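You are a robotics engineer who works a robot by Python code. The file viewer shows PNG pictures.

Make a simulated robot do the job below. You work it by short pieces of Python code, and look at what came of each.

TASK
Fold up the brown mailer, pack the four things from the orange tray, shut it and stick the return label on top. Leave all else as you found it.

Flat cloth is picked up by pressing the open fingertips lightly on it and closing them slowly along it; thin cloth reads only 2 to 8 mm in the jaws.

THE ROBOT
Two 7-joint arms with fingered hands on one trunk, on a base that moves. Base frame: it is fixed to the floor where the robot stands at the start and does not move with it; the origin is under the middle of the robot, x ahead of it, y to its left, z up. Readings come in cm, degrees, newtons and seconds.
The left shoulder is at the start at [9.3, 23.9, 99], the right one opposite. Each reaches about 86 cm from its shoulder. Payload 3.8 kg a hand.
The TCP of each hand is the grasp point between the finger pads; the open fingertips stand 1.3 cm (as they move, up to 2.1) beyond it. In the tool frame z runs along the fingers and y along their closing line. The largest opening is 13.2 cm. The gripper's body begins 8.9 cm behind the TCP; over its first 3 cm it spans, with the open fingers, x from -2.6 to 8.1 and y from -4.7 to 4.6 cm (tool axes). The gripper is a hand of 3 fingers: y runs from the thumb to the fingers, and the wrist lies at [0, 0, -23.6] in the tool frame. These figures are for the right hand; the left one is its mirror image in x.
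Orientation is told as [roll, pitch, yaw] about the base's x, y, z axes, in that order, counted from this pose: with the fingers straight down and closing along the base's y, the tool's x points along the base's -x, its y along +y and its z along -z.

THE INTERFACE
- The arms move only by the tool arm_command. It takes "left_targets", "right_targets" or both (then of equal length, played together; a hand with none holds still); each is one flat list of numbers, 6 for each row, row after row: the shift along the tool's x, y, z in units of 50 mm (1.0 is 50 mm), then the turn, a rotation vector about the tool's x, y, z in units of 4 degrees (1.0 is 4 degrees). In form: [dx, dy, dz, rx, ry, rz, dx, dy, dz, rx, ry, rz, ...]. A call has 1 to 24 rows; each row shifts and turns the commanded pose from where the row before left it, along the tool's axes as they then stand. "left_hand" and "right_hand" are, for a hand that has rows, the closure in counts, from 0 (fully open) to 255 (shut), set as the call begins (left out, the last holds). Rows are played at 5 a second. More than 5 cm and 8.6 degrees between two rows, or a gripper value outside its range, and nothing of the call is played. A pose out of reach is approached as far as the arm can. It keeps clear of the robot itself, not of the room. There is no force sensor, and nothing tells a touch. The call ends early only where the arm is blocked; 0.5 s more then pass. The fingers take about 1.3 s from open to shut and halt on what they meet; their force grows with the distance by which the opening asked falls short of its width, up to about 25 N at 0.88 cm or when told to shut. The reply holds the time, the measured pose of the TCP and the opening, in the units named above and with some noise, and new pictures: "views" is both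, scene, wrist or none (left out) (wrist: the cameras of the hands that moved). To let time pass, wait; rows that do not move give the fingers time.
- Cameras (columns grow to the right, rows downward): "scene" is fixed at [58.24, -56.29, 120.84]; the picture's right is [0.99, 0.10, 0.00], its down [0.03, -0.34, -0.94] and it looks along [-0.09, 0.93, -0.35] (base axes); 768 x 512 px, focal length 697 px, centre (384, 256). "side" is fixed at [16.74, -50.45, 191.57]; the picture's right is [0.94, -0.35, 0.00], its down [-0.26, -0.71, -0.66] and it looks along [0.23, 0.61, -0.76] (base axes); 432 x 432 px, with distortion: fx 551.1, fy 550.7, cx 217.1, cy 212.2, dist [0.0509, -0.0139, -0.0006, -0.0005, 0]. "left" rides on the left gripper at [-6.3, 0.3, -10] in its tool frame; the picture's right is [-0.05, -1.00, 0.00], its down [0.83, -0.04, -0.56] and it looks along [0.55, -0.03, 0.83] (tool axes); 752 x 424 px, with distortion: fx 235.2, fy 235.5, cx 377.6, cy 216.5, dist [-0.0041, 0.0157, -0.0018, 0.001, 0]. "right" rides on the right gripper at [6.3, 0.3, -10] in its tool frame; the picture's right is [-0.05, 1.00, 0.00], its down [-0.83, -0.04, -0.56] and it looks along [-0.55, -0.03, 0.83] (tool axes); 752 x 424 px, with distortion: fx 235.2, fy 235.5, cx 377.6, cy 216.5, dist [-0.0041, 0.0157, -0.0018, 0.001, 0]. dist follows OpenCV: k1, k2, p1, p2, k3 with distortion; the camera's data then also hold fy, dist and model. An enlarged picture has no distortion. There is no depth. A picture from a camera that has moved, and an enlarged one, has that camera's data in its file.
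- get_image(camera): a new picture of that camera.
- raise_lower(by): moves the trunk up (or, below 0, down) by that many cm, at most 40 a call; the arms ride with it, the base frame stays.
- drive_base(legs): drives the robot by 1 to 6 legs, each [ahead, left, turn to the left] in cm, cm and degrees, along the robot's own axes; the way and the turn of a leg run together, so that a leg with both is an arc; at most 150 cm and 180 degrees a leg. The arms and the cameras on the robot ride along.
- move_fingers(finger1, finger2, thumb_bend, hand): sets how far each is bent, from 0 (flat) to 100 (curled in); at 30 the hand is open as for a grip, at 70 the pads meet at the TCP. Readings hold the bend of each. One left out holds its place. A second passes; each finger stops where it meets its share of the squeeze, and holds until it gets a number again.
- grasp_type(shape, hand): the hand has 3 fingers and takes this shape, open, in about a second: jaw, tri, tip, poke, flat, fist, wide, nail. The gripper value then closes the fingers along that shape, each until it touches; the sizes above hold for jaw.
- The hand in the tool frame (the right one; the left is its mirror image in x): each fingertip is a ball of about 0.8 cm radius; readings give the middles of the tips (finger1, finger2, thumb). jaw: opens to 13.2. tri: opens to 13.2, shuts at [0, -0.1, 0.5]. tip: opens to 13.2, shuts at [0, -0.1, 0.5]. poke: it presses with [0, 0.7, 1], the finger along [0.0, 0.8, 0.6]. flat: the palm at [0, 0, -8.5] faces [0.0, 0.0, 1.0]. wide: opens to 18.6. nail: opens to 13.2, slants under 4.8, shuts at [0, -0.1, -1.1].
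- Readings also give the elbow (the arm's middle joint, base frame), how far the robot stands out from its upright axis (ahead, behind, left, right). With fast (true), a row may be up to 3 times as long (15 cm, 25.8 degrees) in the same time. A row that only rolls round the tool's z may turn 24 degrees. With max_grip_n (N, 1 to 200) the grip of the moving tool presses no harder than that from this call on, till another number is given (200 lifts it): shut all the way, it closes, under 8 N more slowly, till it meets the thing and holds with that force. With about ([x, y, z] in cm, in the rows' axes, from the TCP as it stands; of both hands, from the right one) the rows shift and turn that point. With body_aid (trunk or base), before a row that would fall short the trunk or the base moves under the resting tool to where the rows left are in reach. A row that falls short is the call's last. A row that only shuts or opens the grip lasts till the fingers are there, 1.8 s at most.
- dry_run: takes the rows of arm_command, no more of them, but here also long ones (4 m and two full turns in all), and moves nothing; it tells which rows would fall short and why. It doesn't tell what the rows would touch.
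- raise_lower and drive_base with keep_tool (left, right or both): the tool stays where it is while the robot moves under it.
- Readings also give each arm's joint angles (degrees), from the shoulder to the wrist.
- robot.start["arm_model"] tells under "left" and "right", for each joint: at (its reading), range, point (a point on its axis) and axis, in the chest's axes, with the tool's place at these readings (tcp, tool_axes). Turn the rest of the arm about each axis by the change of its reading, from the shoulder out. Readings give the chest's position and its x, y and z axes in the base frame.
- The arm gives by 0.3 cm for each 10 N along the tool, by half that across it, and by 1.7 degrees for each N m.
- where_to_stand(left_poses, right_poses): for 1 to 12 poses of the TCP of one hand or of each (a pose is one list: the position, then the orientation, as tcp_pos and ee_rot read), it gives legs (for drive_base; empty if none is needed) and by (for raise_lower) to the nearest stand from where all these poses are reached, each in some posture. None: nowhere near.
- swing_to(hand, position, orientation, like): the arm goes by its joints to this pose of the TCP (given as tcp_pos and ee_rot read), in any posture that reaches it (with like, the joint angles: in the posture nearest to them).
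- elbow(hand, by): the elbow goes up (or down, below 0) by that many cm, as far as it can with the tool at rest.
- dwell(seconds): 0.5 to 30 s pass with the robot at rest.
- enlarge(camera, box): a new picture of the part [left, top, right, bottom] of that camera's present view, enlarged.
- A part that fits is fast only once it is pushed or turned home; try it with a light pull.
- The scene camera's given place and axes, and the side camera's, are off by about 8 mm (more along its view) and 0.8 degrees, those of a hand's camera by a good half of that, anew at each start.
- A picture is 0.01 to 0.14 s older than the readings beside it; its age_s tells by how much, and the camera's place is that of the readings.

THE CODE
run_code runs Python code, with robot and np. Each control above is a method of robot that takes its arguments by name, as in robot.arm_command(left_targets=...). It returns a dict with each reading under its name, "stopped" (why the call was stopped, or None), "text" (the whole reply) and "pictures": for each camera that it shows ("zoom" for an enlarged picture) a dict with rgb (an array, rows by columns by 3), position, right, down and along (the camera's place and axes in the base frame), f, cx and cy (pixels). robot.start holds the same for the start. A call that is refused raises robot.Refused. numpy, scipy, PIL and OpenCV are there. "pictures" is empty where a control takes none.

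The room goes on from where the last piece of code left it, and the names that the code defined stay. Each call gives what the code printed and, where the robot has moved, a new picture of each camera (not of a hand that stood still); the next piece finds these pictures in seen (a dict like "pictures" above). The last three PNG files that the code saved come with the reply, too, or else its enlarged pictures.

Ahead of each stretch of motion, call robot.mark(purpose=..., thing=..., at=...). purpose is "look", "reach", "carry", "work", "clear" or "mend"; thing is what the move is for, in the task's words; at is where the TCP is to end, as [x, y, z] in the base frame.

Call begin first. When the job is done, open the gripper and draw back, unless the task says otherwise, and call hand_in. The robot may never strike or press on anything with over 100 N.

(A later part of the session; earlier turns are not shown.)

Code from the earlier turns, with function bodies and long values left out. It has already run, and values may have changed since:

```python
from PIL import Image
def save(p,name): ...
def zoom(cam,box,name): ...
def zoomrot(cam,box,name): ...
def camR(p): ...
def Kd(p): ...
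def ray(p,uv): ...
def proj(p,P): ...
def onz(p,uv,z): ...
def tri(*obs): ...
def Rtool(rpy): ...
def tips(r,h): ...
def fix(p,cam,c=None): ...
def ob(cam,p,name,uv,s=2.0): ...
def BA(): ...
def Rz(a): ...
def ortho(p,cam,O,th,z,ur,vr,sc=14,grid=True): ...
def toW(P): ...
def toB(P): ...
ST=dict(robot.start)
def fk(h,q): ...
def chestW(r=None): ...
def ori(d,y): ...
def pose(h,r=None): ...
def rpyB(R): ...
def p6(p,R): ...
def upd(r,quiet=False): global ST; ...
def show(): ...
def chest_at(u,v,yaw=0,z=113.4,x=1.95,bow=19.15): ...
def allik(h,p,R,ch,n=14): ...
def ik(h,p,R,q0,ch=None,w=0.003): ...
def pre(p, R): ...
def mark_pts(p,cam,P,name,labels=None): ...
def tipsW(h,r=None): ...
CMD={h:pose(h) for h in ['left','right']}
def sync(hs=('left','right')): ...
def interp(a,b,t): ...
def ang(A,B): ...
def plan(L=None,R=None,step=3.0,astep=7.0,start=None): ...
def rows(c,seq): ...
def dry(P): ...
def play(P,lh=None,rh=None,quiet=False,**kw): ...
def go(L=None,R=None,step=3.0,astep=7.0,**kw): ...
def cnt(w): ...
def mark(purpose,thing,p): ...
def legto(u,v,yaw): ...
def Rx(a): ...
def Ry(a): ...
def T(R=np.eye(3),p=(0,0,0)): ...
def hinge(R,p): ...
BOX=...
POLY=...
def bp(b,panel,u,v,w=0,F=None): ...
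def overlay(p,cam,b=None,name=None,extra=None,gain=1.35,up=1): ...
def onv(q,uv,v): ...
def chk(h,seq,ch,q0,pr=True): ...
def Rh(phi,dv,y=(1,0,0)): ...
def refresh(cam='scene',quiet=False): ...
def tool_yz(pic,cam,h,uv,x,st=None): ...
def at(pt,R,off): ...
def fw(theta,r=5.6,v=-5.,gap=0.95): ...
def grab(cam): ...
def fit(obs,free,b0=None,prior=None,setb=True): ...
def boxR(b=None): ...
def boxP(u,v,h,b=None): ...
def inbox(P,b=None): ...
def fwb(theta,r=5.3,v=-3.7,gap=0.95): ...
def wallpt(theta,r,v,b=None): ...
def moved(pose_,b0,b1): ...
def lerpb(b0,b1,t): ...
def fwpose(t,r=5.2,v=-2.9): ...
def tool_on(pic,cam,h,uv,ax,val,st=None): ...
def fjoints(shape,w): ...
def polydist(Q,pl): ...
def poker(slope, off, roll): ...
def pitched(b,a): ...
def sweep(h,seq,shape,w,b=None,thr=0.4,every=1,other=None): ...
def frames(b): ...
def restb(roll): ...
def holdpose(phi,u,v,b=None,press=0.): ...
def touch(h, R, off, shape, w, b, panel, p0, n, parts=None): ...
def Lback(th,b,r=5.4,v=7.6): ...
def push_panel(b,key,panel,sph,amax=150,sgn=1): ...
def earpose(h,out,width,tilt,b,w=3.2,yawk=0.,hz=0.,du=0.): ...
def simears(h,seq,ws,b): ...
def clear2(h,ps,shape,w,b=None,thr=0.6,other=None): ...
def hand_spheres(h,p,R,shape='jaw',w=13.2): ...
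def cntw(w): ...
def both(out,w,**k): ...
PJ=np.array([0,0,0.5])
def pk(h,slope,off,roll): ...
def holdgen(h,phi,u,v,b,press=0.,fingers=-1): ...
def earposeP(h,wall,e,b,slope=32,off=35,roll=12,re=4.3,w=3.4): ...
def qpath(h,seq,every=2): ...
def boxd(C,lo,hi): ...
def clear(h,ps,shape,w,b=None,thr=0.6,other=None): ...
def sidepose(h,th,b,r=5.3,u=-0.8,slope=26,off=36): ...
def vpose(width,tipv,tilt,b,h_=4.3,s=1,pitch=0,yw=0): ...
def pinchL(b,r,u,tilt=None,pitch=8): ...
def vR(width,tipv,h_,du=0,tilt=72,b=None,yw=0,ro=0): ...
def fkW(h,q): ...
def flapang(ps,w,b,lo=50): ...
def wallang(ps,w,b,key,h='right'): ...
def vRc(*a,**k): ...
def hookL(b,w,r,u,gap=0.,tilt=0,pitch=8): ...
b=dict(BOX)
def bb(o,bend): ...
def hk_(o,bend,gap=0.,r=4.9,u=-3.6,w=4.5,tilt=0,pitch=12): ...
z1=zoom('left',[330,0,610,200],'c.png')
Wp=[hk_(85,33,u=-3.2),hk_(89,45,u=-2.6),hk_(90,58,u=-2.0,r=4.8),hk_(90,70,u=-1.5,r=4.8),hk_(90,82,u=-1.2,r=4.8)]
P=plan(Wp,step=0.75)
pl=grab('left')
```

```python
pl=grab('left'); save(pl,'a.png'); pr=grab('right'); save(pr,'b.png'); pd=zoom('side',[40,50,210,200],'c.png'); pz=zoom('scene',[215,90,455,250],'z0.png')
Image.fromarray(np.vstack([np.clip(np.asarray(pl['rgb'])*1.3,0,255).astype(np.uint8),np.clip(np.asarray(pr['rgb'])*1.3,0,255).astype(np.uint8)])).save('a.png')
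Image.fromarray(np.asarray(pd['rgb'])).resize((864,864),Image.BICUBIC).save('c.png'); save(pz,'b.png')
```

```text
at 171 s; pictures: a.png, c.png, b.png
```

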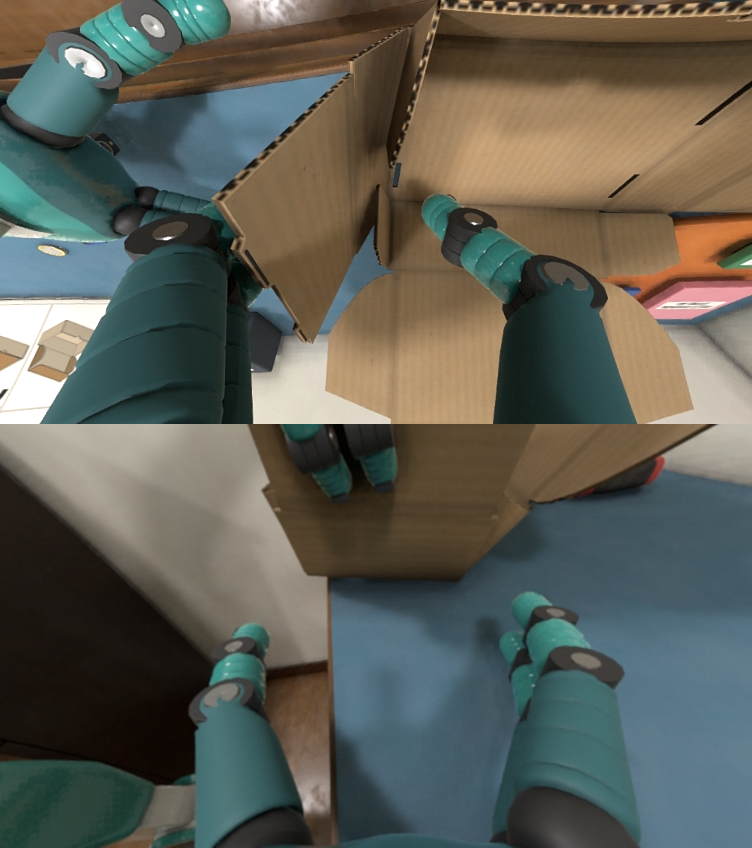

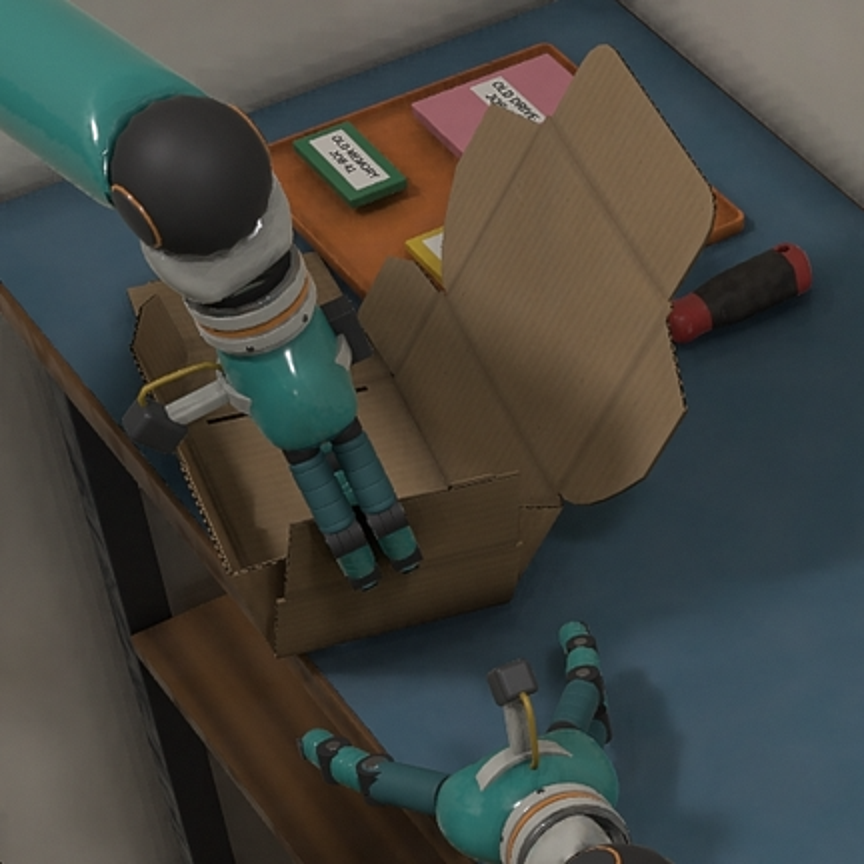

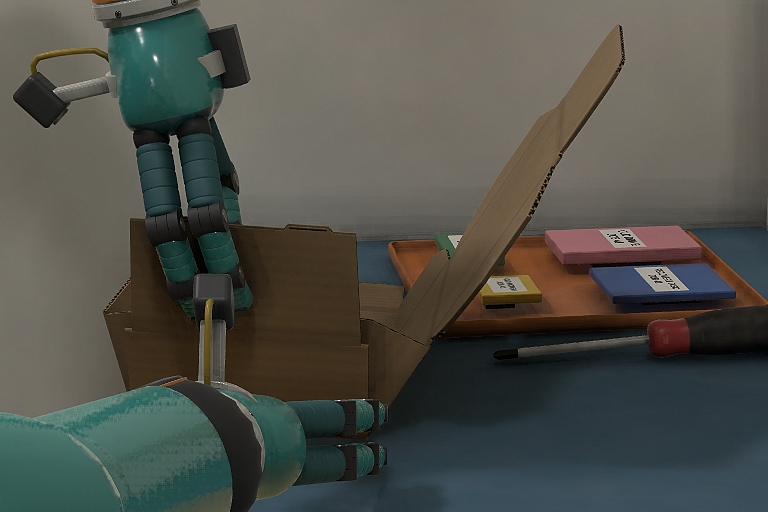

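```python
S=lambda x,y:(x/2,y/2)
obs=[(pl,'left','iR',(-6.05,-24.7,0),(213,199)),(pl,'left','iR',(6.05,-24.7,0),(310,343)),(pl,'left','oR',(-6.78,-17.55,0),(350,60)),(pl,'left','F',(-13.35,-10.5,0),(437,3)),
(pl,'left','base',(-2.15,10.15),(699,125)),(pl,'left','base',(2.15,10.15),(636,175)),(pl,'left','base',(4.87,10.15),(611,198)),(pl,'left','base',(2.15,-10.15),(398,163)),(pl,'left','base',(4.87,-10.15),(395,187)),
(pl,'left','B',(13.4,-10.5,0),(388,269)),(pl,'left','dR',(23.55,-15.5),(326,390)),(pl,'left','dL',(23.55,15.5),(692,408)),
(pd,'side','oR',(-6.78,-10.85,-.1),S(276,655)),(pd,'side','oR',(6.78,-10.85,-.1),S(511,601)),(pd,'side','oR',(-6.78,-17.55,0),S(277,601)),(pd,'side','oR',(6.78,-17.55,0),S(522,541)),
(pd,'side','iR',(-6.05,-24.7,0),S(290,523)),(pd,'side','iR',(6.05,-24.7,0),S(518,473)),(pd,'side','F',(-13.35,-10.5,0),S(232,573)),(pd,'side','B',(13.4,-10.5,0),S(561,506)),(pd,'side','iL',(-6.05,24.7),S(127,290)),(pd,'side','iL',(6.05,24.7),S(317,253)),
(pr,'right','oR',(-6.78,-10.85,-.1),(309,574-424)),(pr,'right','oR',(6.78,-10.85,-.1),(461,581-424)),(pz,'scene','iR',(-6.05,-24.7,0),(130,219)),(pz,'scene','iR',(6.05,-24.7,0),(358,234)),(pz,'scene','B',(13.4,-10.5,0),(430,346)),(pz,'scene','F',(-13.35,-10.5,0),(104,312))]
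b=fit(obs,['u','v','yaw','z','pitch','roll','F','B','lid','oR','iR'],dict(BOX,v=17,u=-3,F=75,B=60,oR=70,iR=0,bR=0))
overlay(pl,'left',name='a.png',up=1.5); overlay(pd,'side',name='b.png',up=2)
F=frames(b); print(((tipsW('left')-F['iR'][:3,3])@F['iR'][:3,:3]).round(2),clear('left',pose('left'),'wide',4.5,b,0.5))
for k in ('base','iL'): print(k,[bp(b,k,*x).round(1).tolist() for x in POLY[k]])
```

```text
{'u': np.float64(-3.41), 'v': np.float64(17.09), 'yaw': np.float64(-11.09), 'z': np.float64(82.9), 'pitch': np.float64(3.61), 'roll': np.float64(0.02), 'F': np.float64(74.58), 'B': np.float64(59.7), 'lid': np.float64(-0.61), 'oR': np.float64(68.38), 'iR': np.float64(3.1)} res cm [0.07 0.02 0.17 0.18 0.12 0.17 0.18 0.13 0.06 0.05 0.09 0.18 0.24 0.15 0.07 0.14 0.18 0.16 0.05 0.22 0.2  0.22 0.36 0.2  0.18 0.22 0.3  0.23]
[[ -2.53 -19.69  -0.99]
 [ -0.15 -20.25  -0.75]
 [ -1.48 -18.13   5.19]] {'iR': ('f2_m', -0.31)}
base [[-12.1, 7.7, 83.3], [1.1, 5.2, 82.5], [5.2, 26.5, 82.5], [-7.9, 29.0, 83.3]]
iL [[-6.1, 36.2, 83.3], [6.3, 33.8, 82.5], [7.3, 40.2, 82.5], [-4.6, 42.5, 83.3]]
at 171 s; pictures: a.png, b.png
```

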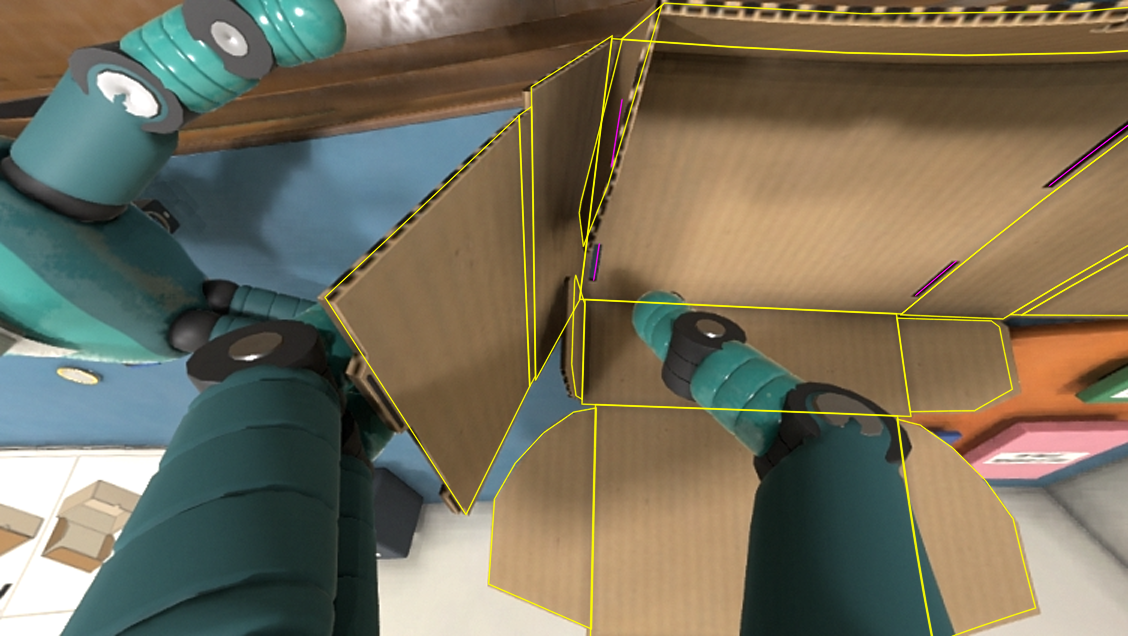

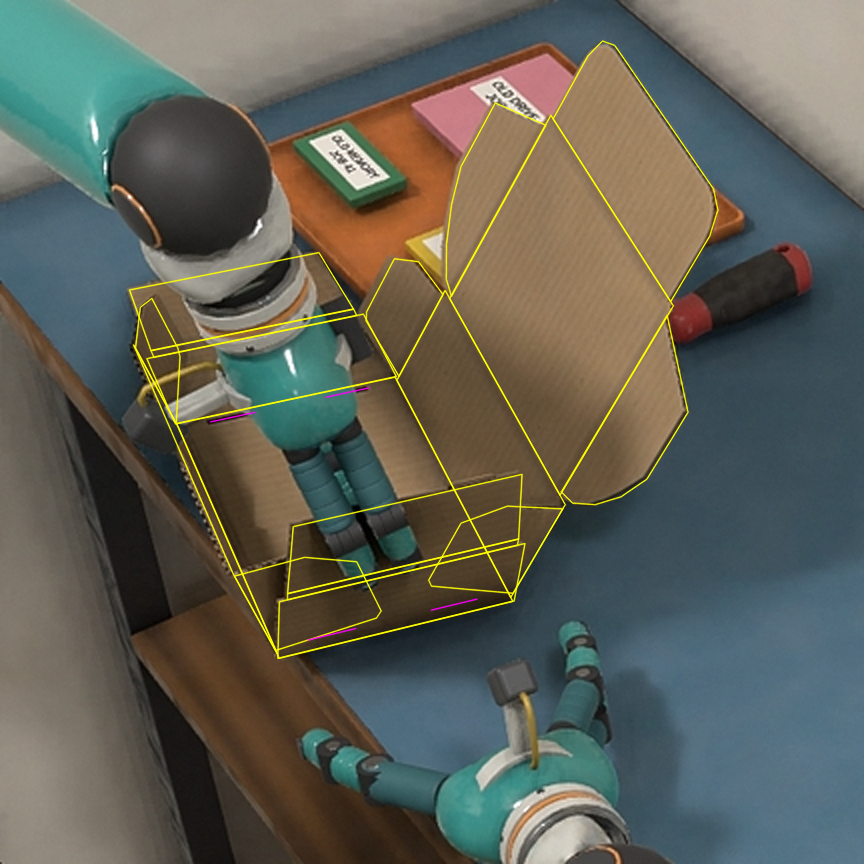

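```python
b=dict(BOX); F=frames(b); l0=CMD['left']
def pinchL(b,r,u,tilt,pitch=10):
    F=frames(b); R=boxR(b)@Rx(-tilt)@Ry(-pitch)@ori([0,0,-1],[0,-1,0])
    return at(bp(b,'iR',u,-(18.25+r),0,F),R,PJ)
# shift while closing so that the pinch lands on the flap's plane
n=F['iR'][:3,2]; pj=pose('left')[0]+l0[1]@PJ; d=((pj-F['iR'][:3,3])@n)/(l0[1][:,1]@n); lc=(l0[0]-l0[1][:,1]*d,l0[1])
q=(pj-l0[1][:,1]*d-F['iR'][:3,3])@F['iR'][:3,:3]; print(d,q); rp=-q[1]-18.25; up=q[0]
bT=dict(b,u=-5.6,v=10.0,yaw=-8,z=82.18,pitch=0,roll=0)
b1=dict(bT,oR=76,bR=4,iR=4); b2=dict(bT,oR=91,bR=12,iR=13)
la=pinchL(b1,rp,up,22); la=(la[0]+[0,0,-0.05],la[1]); lb=pinchL(b2,rp,up,42); lb=(lb[0]+[0,0,-0.45],lb[1])
P=plan([lc,la,lb],step=[1.2,1.2,0.7],astep=4); print(len(P['left']))
oth=('right',*pose('right'),'wide',18.5)
sweep('left',[la,lb],'wide',0.3,[b1,b2],0.8,other=oth); sweep('left',P['left'],'wide',0.3,dict(b,z=0),0.8,other=oth); print(clear('right',pose('right'),'wide',18.5,b1,1.0)); qpath('left',P['left']); r=dry(P)
```

```text
-2.1986953966822016 [ -1.37 -19.71   0.  ]
13
   left 0 {'bR': ('th_tip', 0.36), 'iR': ('f2_tip', -0.21)}
   left 1 {'bR': ('f1_tip', 0.43), 'iR': ('f2_tip', -0.29)}
{}
left q min [ 60.  64. -61. 126.  79. -89. -39.] max [ 88.  77. -44. 130.  99. -51. -15.] err 0.0 elbow z min 108.0 v ext 42.0
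every row is in reach
left fingertips at the last pose, as now bent (base frame): [[28.7, 56.3, 92.5], [31.0, 56.8, 92.9], [29.3, 61.2, 88.6]]
at 171 s; pictures: scene, side
```

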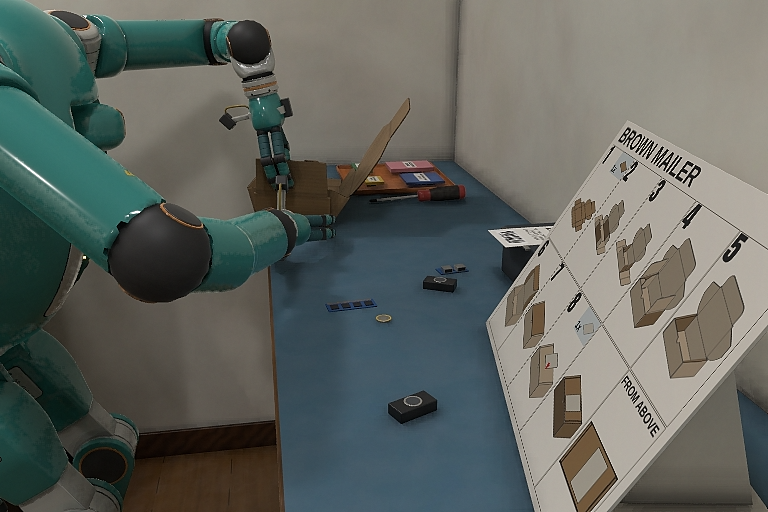

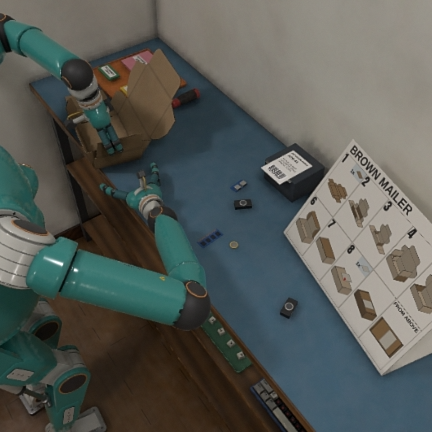

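```python
mark('mend','brown mailer: slide it back and stand the side wall up',lb[0])
go([lc],[CMD['right']],step=1.2,lh=cntw(1.2),rh=0,max_grip_n=200,quiet=True)
go([lc],lh=255,quiet=True); print(ST['left_width'],ST['left_fingertips'])
play(plan([la,lb],step=[1.2,0.7],astep=4))
pl=grab('left'); overlay(pl,'left',b2,name='b.png',up=1.5); pr=grab('right'); overlay(pr,'right',b2,name='a.png',up=1.5)
pz=zoom('scene',[215,140,395,290],'z0.png'); pd=zoom('side',[60,80,210,220],'c.png'); print(ST['left_fingertips'])
```

```text
0.66 [[-1.16, 0.67, 0.35], [1.22, 1.0, 0.4], [-0.01, -0.5, 0.06]]
left p [-8.62  0.55 91.48] z [ 0.08 -0.68 -0.73] y [-0.11 -0.73  0.67] w 0.59 q [ 61.  78. -45. 127. 100. -50. -38.] elb [-27.  42. 109.]
right p [-6.86 -2.71 85.11] z [ 0.13  0.96 -0.26] y [ 0.99 -0.14 -0.  ] w 18.53 q [ 65.  51. -72. 110. 127.  -9.  20.] elb [-21. -52.  99.]
 err left [-0.24 -0.14  0.69] 0.4
[[-1.2, 0.93, 0.39], [1.22, 1.0, 0.4], [-0.01, -0.58, 0.1]]
at 176 s; pictures: scene, right, left, side, a.png, z0.png, c.png
```

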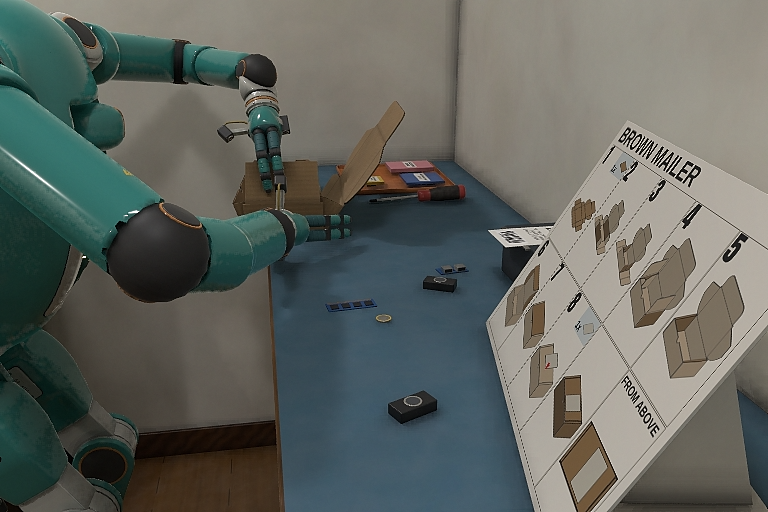

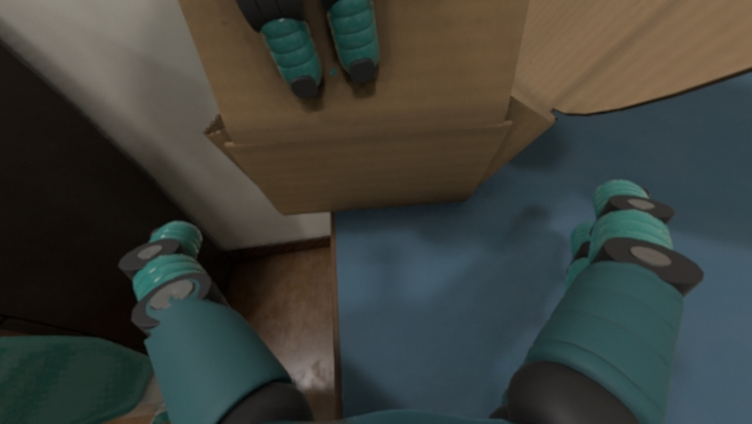

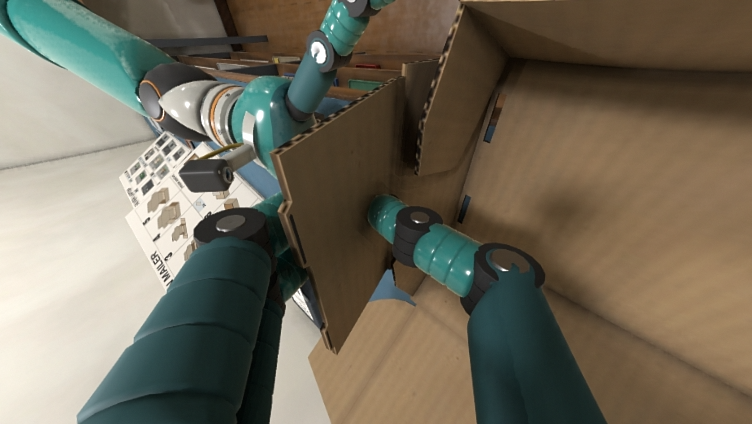

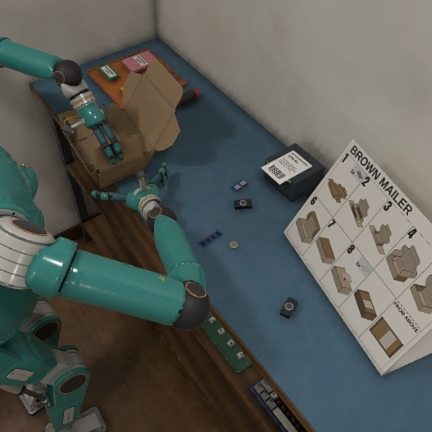

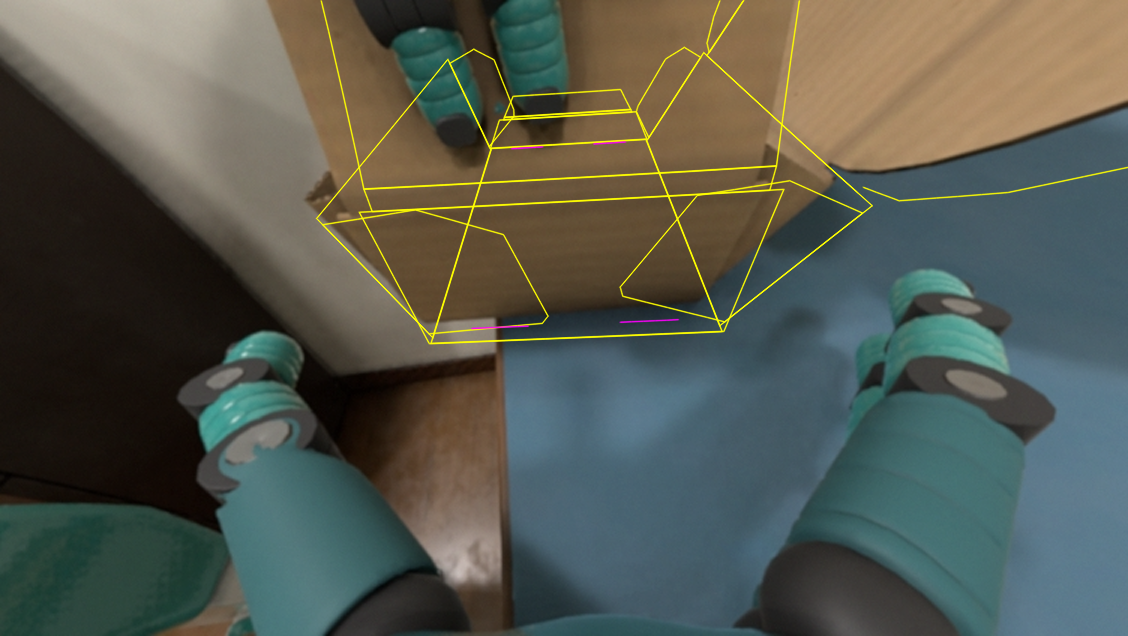

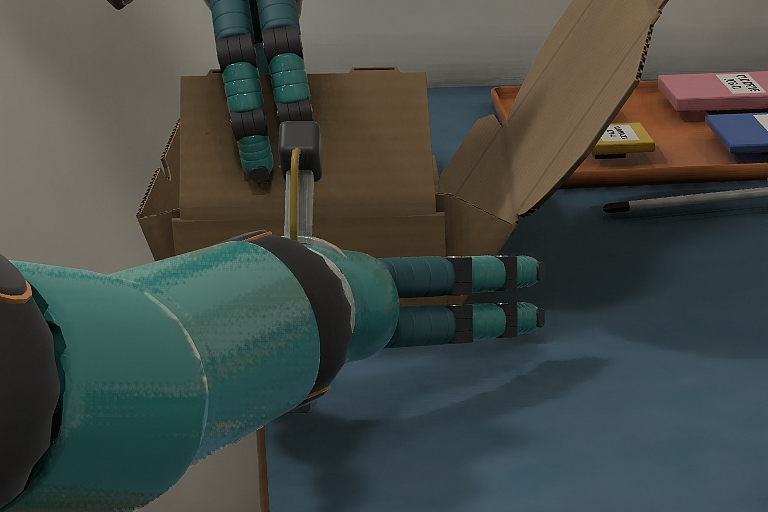

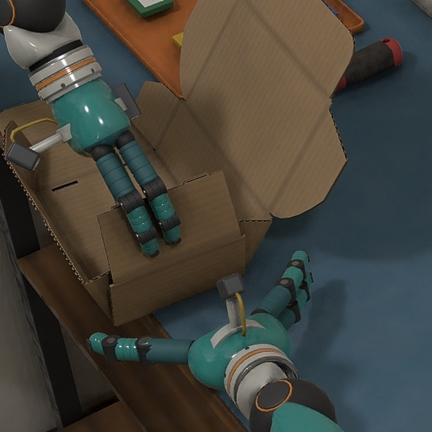

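```python
obs=[(pr,'right','oR',(-6.78,-10.85,-.1),(283,215)),(pr,'right','oR',(6.78,-10.85,-.1),(467,201)),(pr,'right','oR',(-6.78,-17.55,-.1),(222,143)),(pr,'right','oR',(6.78,-17.55,-.1),(512,122)),(pr,'right','F',(-13.35,-10.5,-.1),(204,133)),(pr,'right','B',(13.4,-10.5,-.1),(555,120)),
(pl,'left','iR',(-6.05,-24.7,0),(272,153)),(pl,'left','iR',(6.05,-24.7,0),(337,351)),(pl,'left','oR',(-6.78,-17.55,0),(402,63)),(pl,'left','base',(-4.87,-10.15),(500,91)),(pl,'left','base',(-2.15,-10.15),(487,142)),(pl,'left','base',(2.15,-10.15),(466,196)),(pl,'left','base',(4.87,-10.15),(459,222)),(pl,'left','F',(-13.35,-10.5,0),(462,1)),
(pd,'side','iR',(-6.05,-24.7,0),(97,216)),(pd,'side','iR',(6.05,-24.7,0),(221,172)),(pd,'side','oR',(-6.78,-17.55,0),(111,288)),(pd,'side','oR',(6.78,-17.55,0),(246,236)),(pd,'side','oR',(-6.78,-10.85,-.1),(112,326)),(pd,'side','F',(-13.35,-10.5,0),(84,283)),(pd,'side','B',(13.4,-10.5,0),(271,220)),(pd,'side','base',(-4.87,10.15),(52,190)),(pd,'side','base',(-2.15,10.15),(77,182)),
(pz,'scene','iR',(-6.05,-24.7,0),(181,76)),(pz,'scene','iR',(6.05,-24.7,0),(426,72)),(pz,'scene','F',(-13.35,-10.5,0),(136,216)),(pz,'scene','B',(13.4,-10.5,0),(517,222))]
b=fit(obs,['u','v','yaw','z','pitch','roll','F','B','lid','oR','iR'],dict(b2,oR=80,bR=12,iR=12))
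overlay(pl,'left',name='a.png',up=1.5); overlay(pr,'right',name='b.png',up=1.5,extra=tipsW('right'))
F=frames(b); print(((tipsW('left')-F['iR'][:3,3])@F['iR'][:3,:3]).round(2),inbox(tipsW('left')).round(2),inbox(tipsW('right')).round(2))
```

```text
{'u': np.float64(-6.43), 'v': np.float64(11.48), 'yaw': np.float64(-4.8), 'z': np.float64(82.42), 'pitch': np.float64(0.32), 'roll': np.float64(-0.12), 'F': np.float64(73.39), 'B': np.float64(56.28), 'lid': np.float64(-0.61), 'oR': np.float64(77.01), 'iR': np.float64(17.71)} res cm [0.15 0.21 0.27 0.2  0.05 0.25 0.16 0.13 0.13 0.16 0.21 0.29 0.21 0.16 0.1  0.19 0.14 0.07 0.28 0.05 0.17 0.07 0.06 0.16 0.12 0.29 0.19]
[[ -2.49 -20.21  -0.33]
 [ -0.1  -20.6   -0.35]
 [ -1.28 -20.     1.18]] [[ -2.43 -12.1    9.24]
 [ -0.04 -12.     9.6 ]
 [ -1.23 -10.71   8.59]] [[ 10.9  -15.55   4.13]
 [ 10.78 -16.16   1.88]
 [ -9.51 -15.24   3.1 ]]
at 176 s; pictures: a.png, b.png
```

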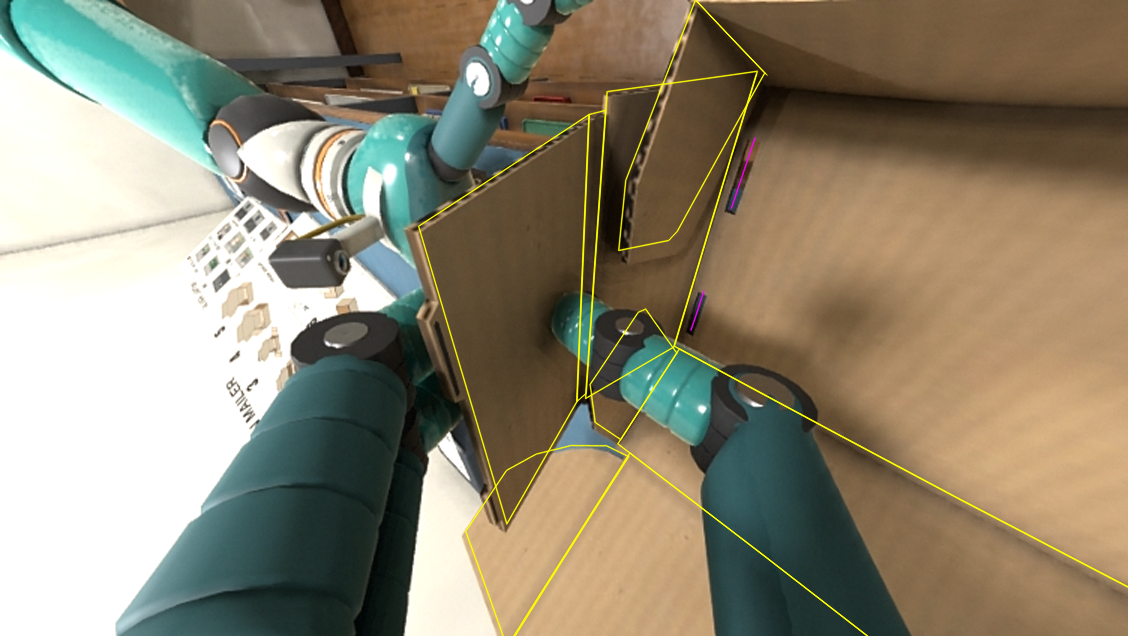

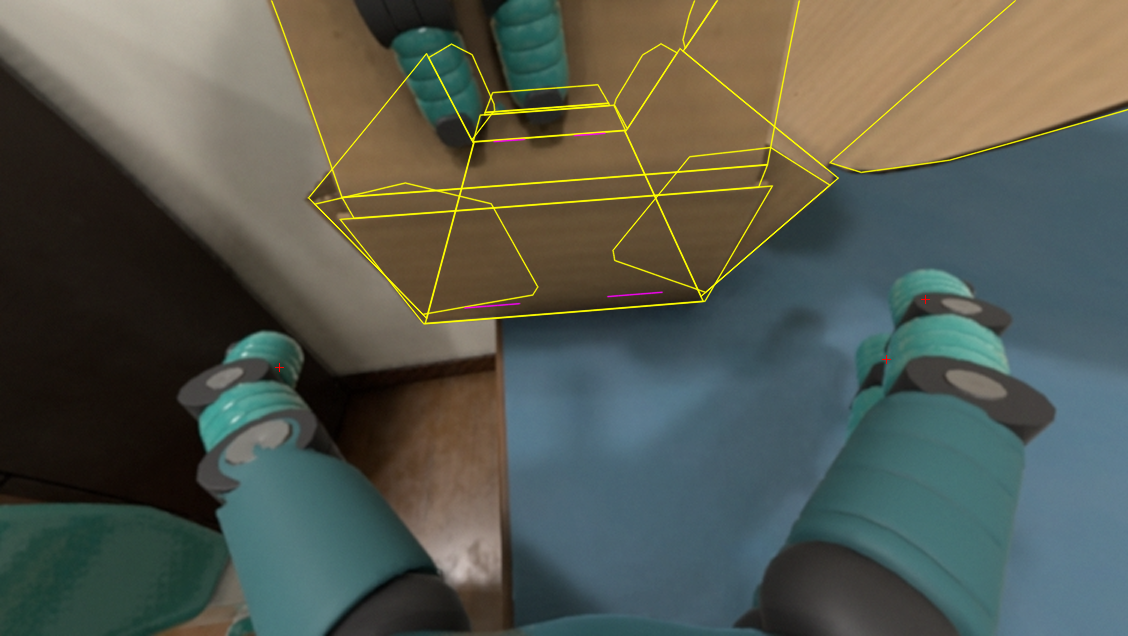

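```python
BOX.update(z=82.22,pitch=0,roll=0); b=dict(BOX); b9=dict(b,oR=90)
for tv,h_,du in ((9.5,2.6,1.4),(9.5,2.6,1.1),(9.5,2.3,1.2),(9.5,2.9,1.6),(9.2,2.4,1.3)):
    ps=vR(18.5,tv,h_,du,75,ro=0); print(tv,h_,du,clear('right',ps,'wide',18.5,b9,0.6))
for w,tv,h_,du in ((17.3,9.5,2.8,.8),(16,9.5,3.2,.35),(14.9,9.5,3.4,0.1),(14.4,9.5,3.4,0),(14.0,9.5,3.4,0)):
    ps=vR(w,tv,h_,du,75); print(w,wallang(ps,w,b9,'F'),wallang(ps,w,b9,'B'),flapang(ps,w,b9),inbox(ps[0]).round(2))
```

```text
9.5 2.6 1.4 {'F': ('th_d', -0.51), 'B': ('f1_d', -0.27), 'eBR': ('f1_d', -0.27), 'eFR': ('th_d', -0.51), 'dR': ('f1_d', 0.48), 'oR': ('th_d', -0.3)}
9.5 2.6 1.1 {'F': ('th_d', -0.43), 'B': ('f1_d', -0.47), 'eBR': ('f1_d', -0.47), 'eFR': ('th_d', -0.43), 'dR': ('f1_d', 0.53), 'oR': ('th_d', -0.03)}
9.5 2.3 1.2 {'F': ('th_d', -0.44), 'B': ('f1_d', -0.27), 'eBR': ('f1_d', -0.27), 'eFR': ('th_d', -0.44), 'oR': ('th_d', -0.12), 'table': ('f2_tip', 0.53)}
9.5 2.9 1.6 {'F': ('th_d', -0.69), 'B': ('f1_d', -0.27), 'lid': ('f1_d', 0.5), 'eBR': ('f1_d', -0.27), 'eFR': ('th_d', -0.69), 'dR': ('f1_d', 0.18), 'oR': ('th_d', -0.47)}
9.2 2.4 1.3 {'F': ('th_d', -0.76), 'B': ('f1_d', -0.37), 'eBR': ('f1_d', -0.37), 'eFR': ('th_d', -0.76), 'oR': ('th_d', -0.3)}
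17.3 (88.0, 'th_d') (70.5, 'f1_d') (np.float64(95.0), 'th_d') [ 0.8  -8.66  2.58]
16 (89.0, 'th_d') (82.0, 'f1_d') (np.float64(95.0), 'th_d') [ 0.35 -9.08  3.09]
14.9 (91.0, 'th_d') (89.5, 'f1_d') (np.float64(95.0), 'th_d') [ 0.1  -9.44  3.38]
14.4 (92.5, 'th_d') (93.0, 'f1_d') (np.float64(95.0), 'f1_d') [ 0.   -9.6   3.43]
14.0 (94.5, 'th_d') (94.5, 'f1_d') (np.float64(95.0), 'f1_d') [ 0.   -9.73  3.46]
at 176 s; pictures: none, as the robot has not moved
```

```python
l0=CMD['left']; pj=l0[0]+l0[1]@PJ; Rn=boxR(b)@Rx(-8)@boxR(b).T@l0[1]
lc=at(pj+boxR(b)@[0,2.25,-0.1],Rn,PJ)
va=vRc(18.5,12.0,2.5,1.2,75); vb=vRc(18.5,9.75,2.3,1.15,75)
P=plan([interp(l0,lc,0.75),lc],[va,vb],step=[0.9,0.6],astep=4); print(len(P['left']))
sweep('right',P['right'],'wide',18.5,b9,0.3,other=[('left',*p,'wide',0.3) for p in P['left']])
mark('reach','brown mailer: front and back walls, right end',vb[0])
play(P)
pl=grab('left'); overlay(pl,'left',b9,name='b.png',up=1.5); pr=grab('right'); overlay(pr,'right',b9,name='a.png',up=1.5,extra=tipsW('right'))
pd=zoom('side',[60,80,210,220],'c.png'); print(ST['left_fingertips'],inbox(tipsW('right')).round(2))
```

```text
8
   right 5 {'F': ('th_d', 0.25), 'eFR': ('th_d', 0.25)}
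   right 6 {'F': ('th_d', -0.02), 'B': ('f1_d', 0.19), 'eBR': ('f1_d', 0.19), 'eFR': ('th_d', -0.02), 'oR': ('th_d', 0.19)}
   right 7 {'F': ('th_d', -0.39), 'B': ('f1_d', -0.21), 'eBR': ('f1_d', -0.21), 'eFR': ('th_d', -0.39), 'oR': ('th_d', -0.16)}
left p [-8.44  3.16 91.25] z [ 0.08 -0.77 -0.63] y [-0.1  -0.63  0.77] w 0.52 q [ 51.  81. -40. 123. 114. -45. -56.] elb [-30.  43. 109.]
right p [-6.09  2.85 84.22] z [ 0.08  0.96 -0.26] y [ 1.   -0.09 -0.  ] w 18.53 q [ 69.  41. -74. 101. 129. -10.  18.] elb [-18. -47.  98.]
 err left [-0.25  0.18  0.61] 0.3
 err right [-0.24 -0.19 -0.07] 0.2
[[-1.2, 0.93, 0.39], [1.2, 0.87, 0.4], [-0.01, -0.58, 0.1]] [[ 11.25  -9.44   3.45]
 [ 11.16 -10.04   1.2 ]
 [ -9.15 -10.15   2.41]]
at 178 s; pictures: scene, right, left, side, b.png, a.png, c.png
```

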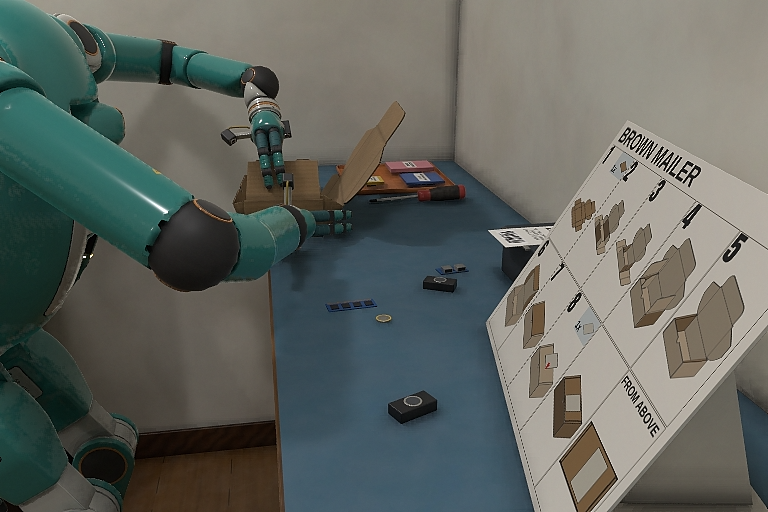

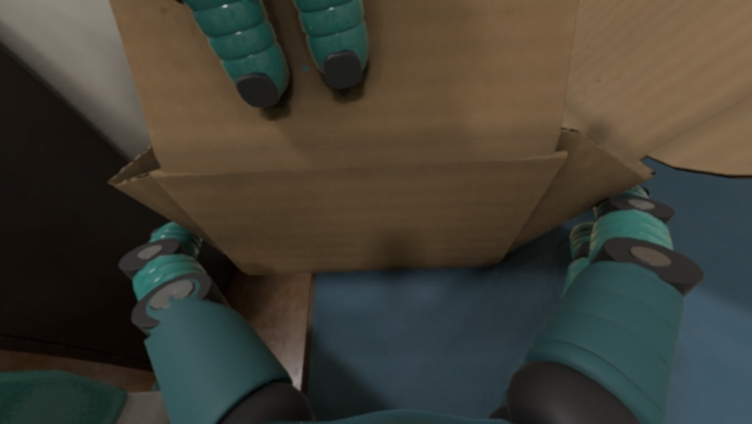

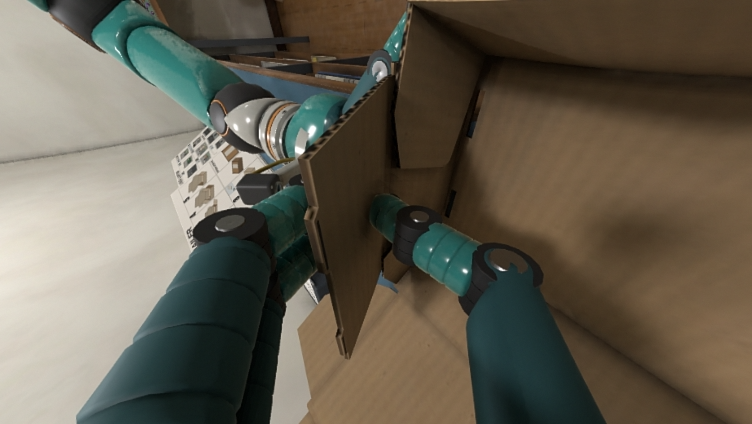

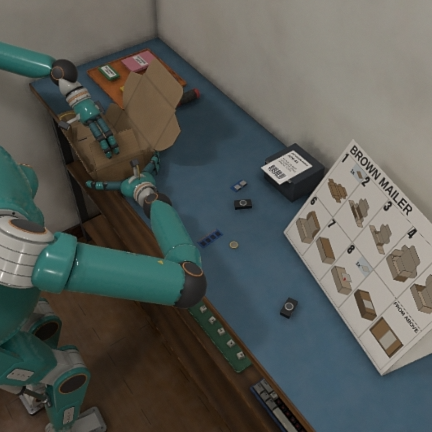

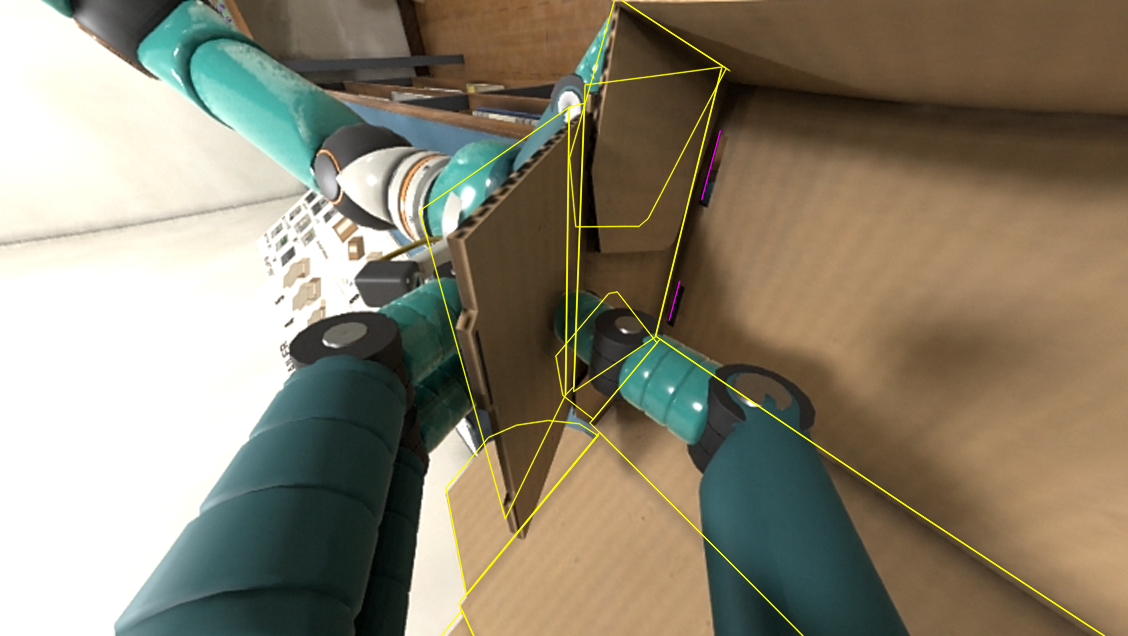

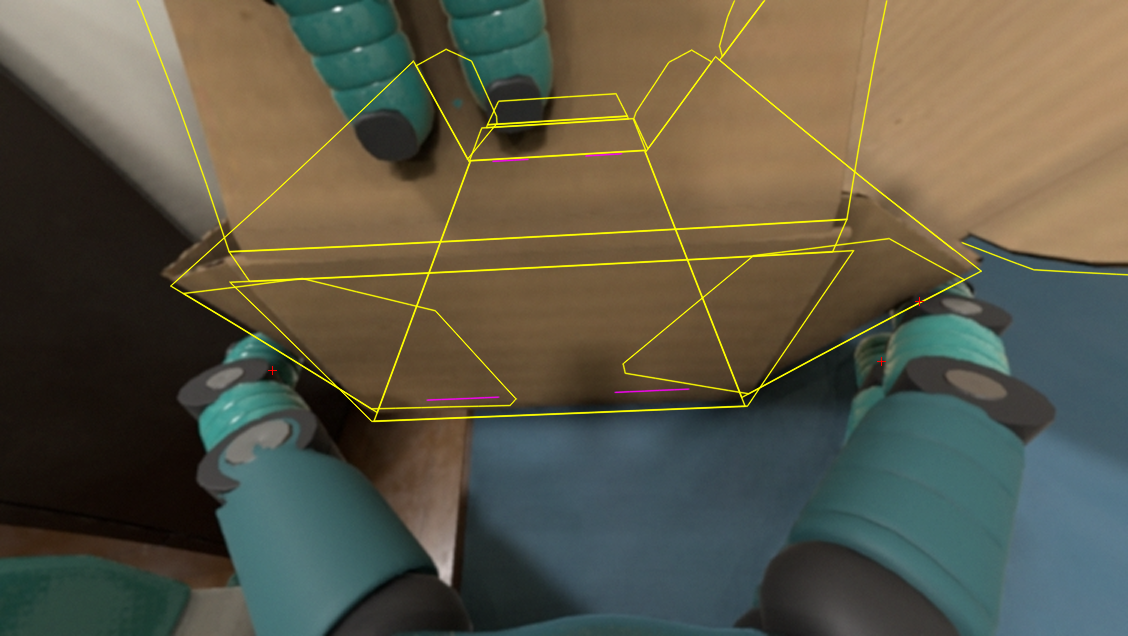

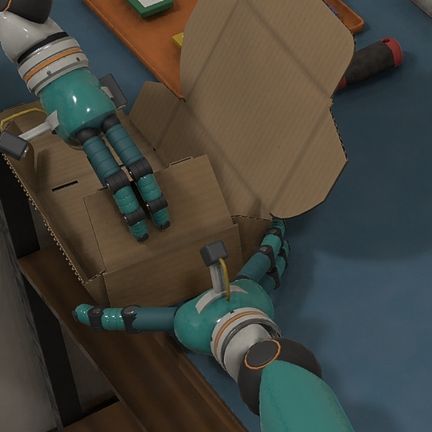

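```python
obs=[(pr,'right','oR',(-6.78,-10.85,-.14),(245,274)),(pr,'right','oR',(6.78,-10.85,-.14),(500,263)),(pr,'right','oR',(-6.78,-17.55,-.14),(152,174)),(pr,'right','oR',(6.78,-17.55,-.14),(566,153)),(pr,'right','F',(-13.35,-10.6,-.14),(109,182)),(pr,'right','B',(13.4,-10.6,-.14),(654,175))]
bR_=fit(obs,['u','v','yaw','z','F','B','oR'],b9,setb=False); print(inbox(tipsW('right'),bR_).round(2))
obs=[(pl,'left','iR',(-6.05,-24.7,0),(302,160)),(pl,'left','iR',(6.05,-24.7,0),(350,358)),(pl,'left','base',(-2.15,-10.15),(470,138)),(pl,'left','base',(4.87,-10.15),(446,217)),(pl,'left','F',(-13.35,-10.5,0),(411,2)),(pl,'left','oR',(-6.78,-17.55,0),(392,66))]
bL_=fit(obs,['u','v','oR','iR'],dict(b9,bR=20),setb=False)
```

```text
{'u': np.float64(-6.46), 'v': np.float64(11.85), 'yaw': np.float64(-4.6), 'z': np.float64(82.47), 'F': np.float64(73.61), 'B': np.float64(54.45), 'oR': np.float64(91.16)} res cm [0.08 0.15 0.04 0.02 0.04 0.1 ]
[[ 11.28  -9.85   3.2 ]
 [ 11.18 -10.45   0.95]
 [ -9.13 -10.49   2.16]]
{'u': np.float64(-6.16), 'v': np.float64(11.7), 'oR': np.float64(90.91), 'iR': np.float64(12.47)} res cm [0.14 0.14 0.05 0.11 0.09 0.14]
at 178 s; pictures: none, as the robot has not moved
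```

```python
BOX.update(u=-6.42,v=11.83,yaw=-4.7,z=82.3,oR=91,bR=20,iR=13,eFR=90,eBR=90); b=dict(BOX); cmp=np.array([0.2,0.18,0.05])
mark('work','brown mailer: press front and back walls upright',vRc(14.0,9.5,3.4,0,75)[0])
l0=CMD['left']; l1=(l0[0]+[0,-0.12,0],l0[1])
for w,wc,tv,h_,du in ((17.4,17.3,9.6,2.7,.7),(16.1,15.9,9.5,3.1,.3),(14.9,14.6,9.45,3.35,0.05),(14.1,12.3,9.45,3.4,0)):
    r=go([l1],[vRc(w,tv,h_,du,75,yw=-1.2)],step=1.2,rh=cntw(wc),quiet=True); print(w,ST['right_width'],inbox(tipsW('right')).round(2).tolist(),pose('right')[0]-CMD['right'][0],pose('left')[0]-CMD['left'][0])
b9=dict(b,F=89,B=89)
pl=grab('left'); overlay(pl,'left',b9,name='b.png',up=1.5); pr=grab('right'); overlay(pr,'right',b9,name='a.png',up=1.5,extra=tipsW('right'))
pd=zoom('side',[60,80,210,220],'c.png')
```

```text
17.4 17.83 [[10.35, -9.44, 3.82], [10.2, -9.87, 1.51], [-8.8, -9.38, 2.83]] [-0.19 -0.12 -0.01] [-0.15  0.04  0.69]
16.1 16.64 [[9.26, -9.4, 4.45], [8.92, -9.83, 2.07], [-8.83, -9.41, 3.24]] [-0.36 -0.09  0.11] [-0.15  0.04  0.68]
14.9 14.72 [[7.94, -9.22, 4.74], [7.89, -9.8, 2.36], [-7.75, -9.2, 3.56]] [-0.25 -0.19  0.15] [-0.14  0.03  0.68]
14.1 13.2 [[7.65, -9.35, 4.62], [7.56, -9.85, 2.31], [-7.49, -9.29, 3.46]] [-0.18 -0.34  0.04] [-0.12  0.04  0.69]
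at 181 s; pictures: scene, right, side, b.png, a.png, c.png
```

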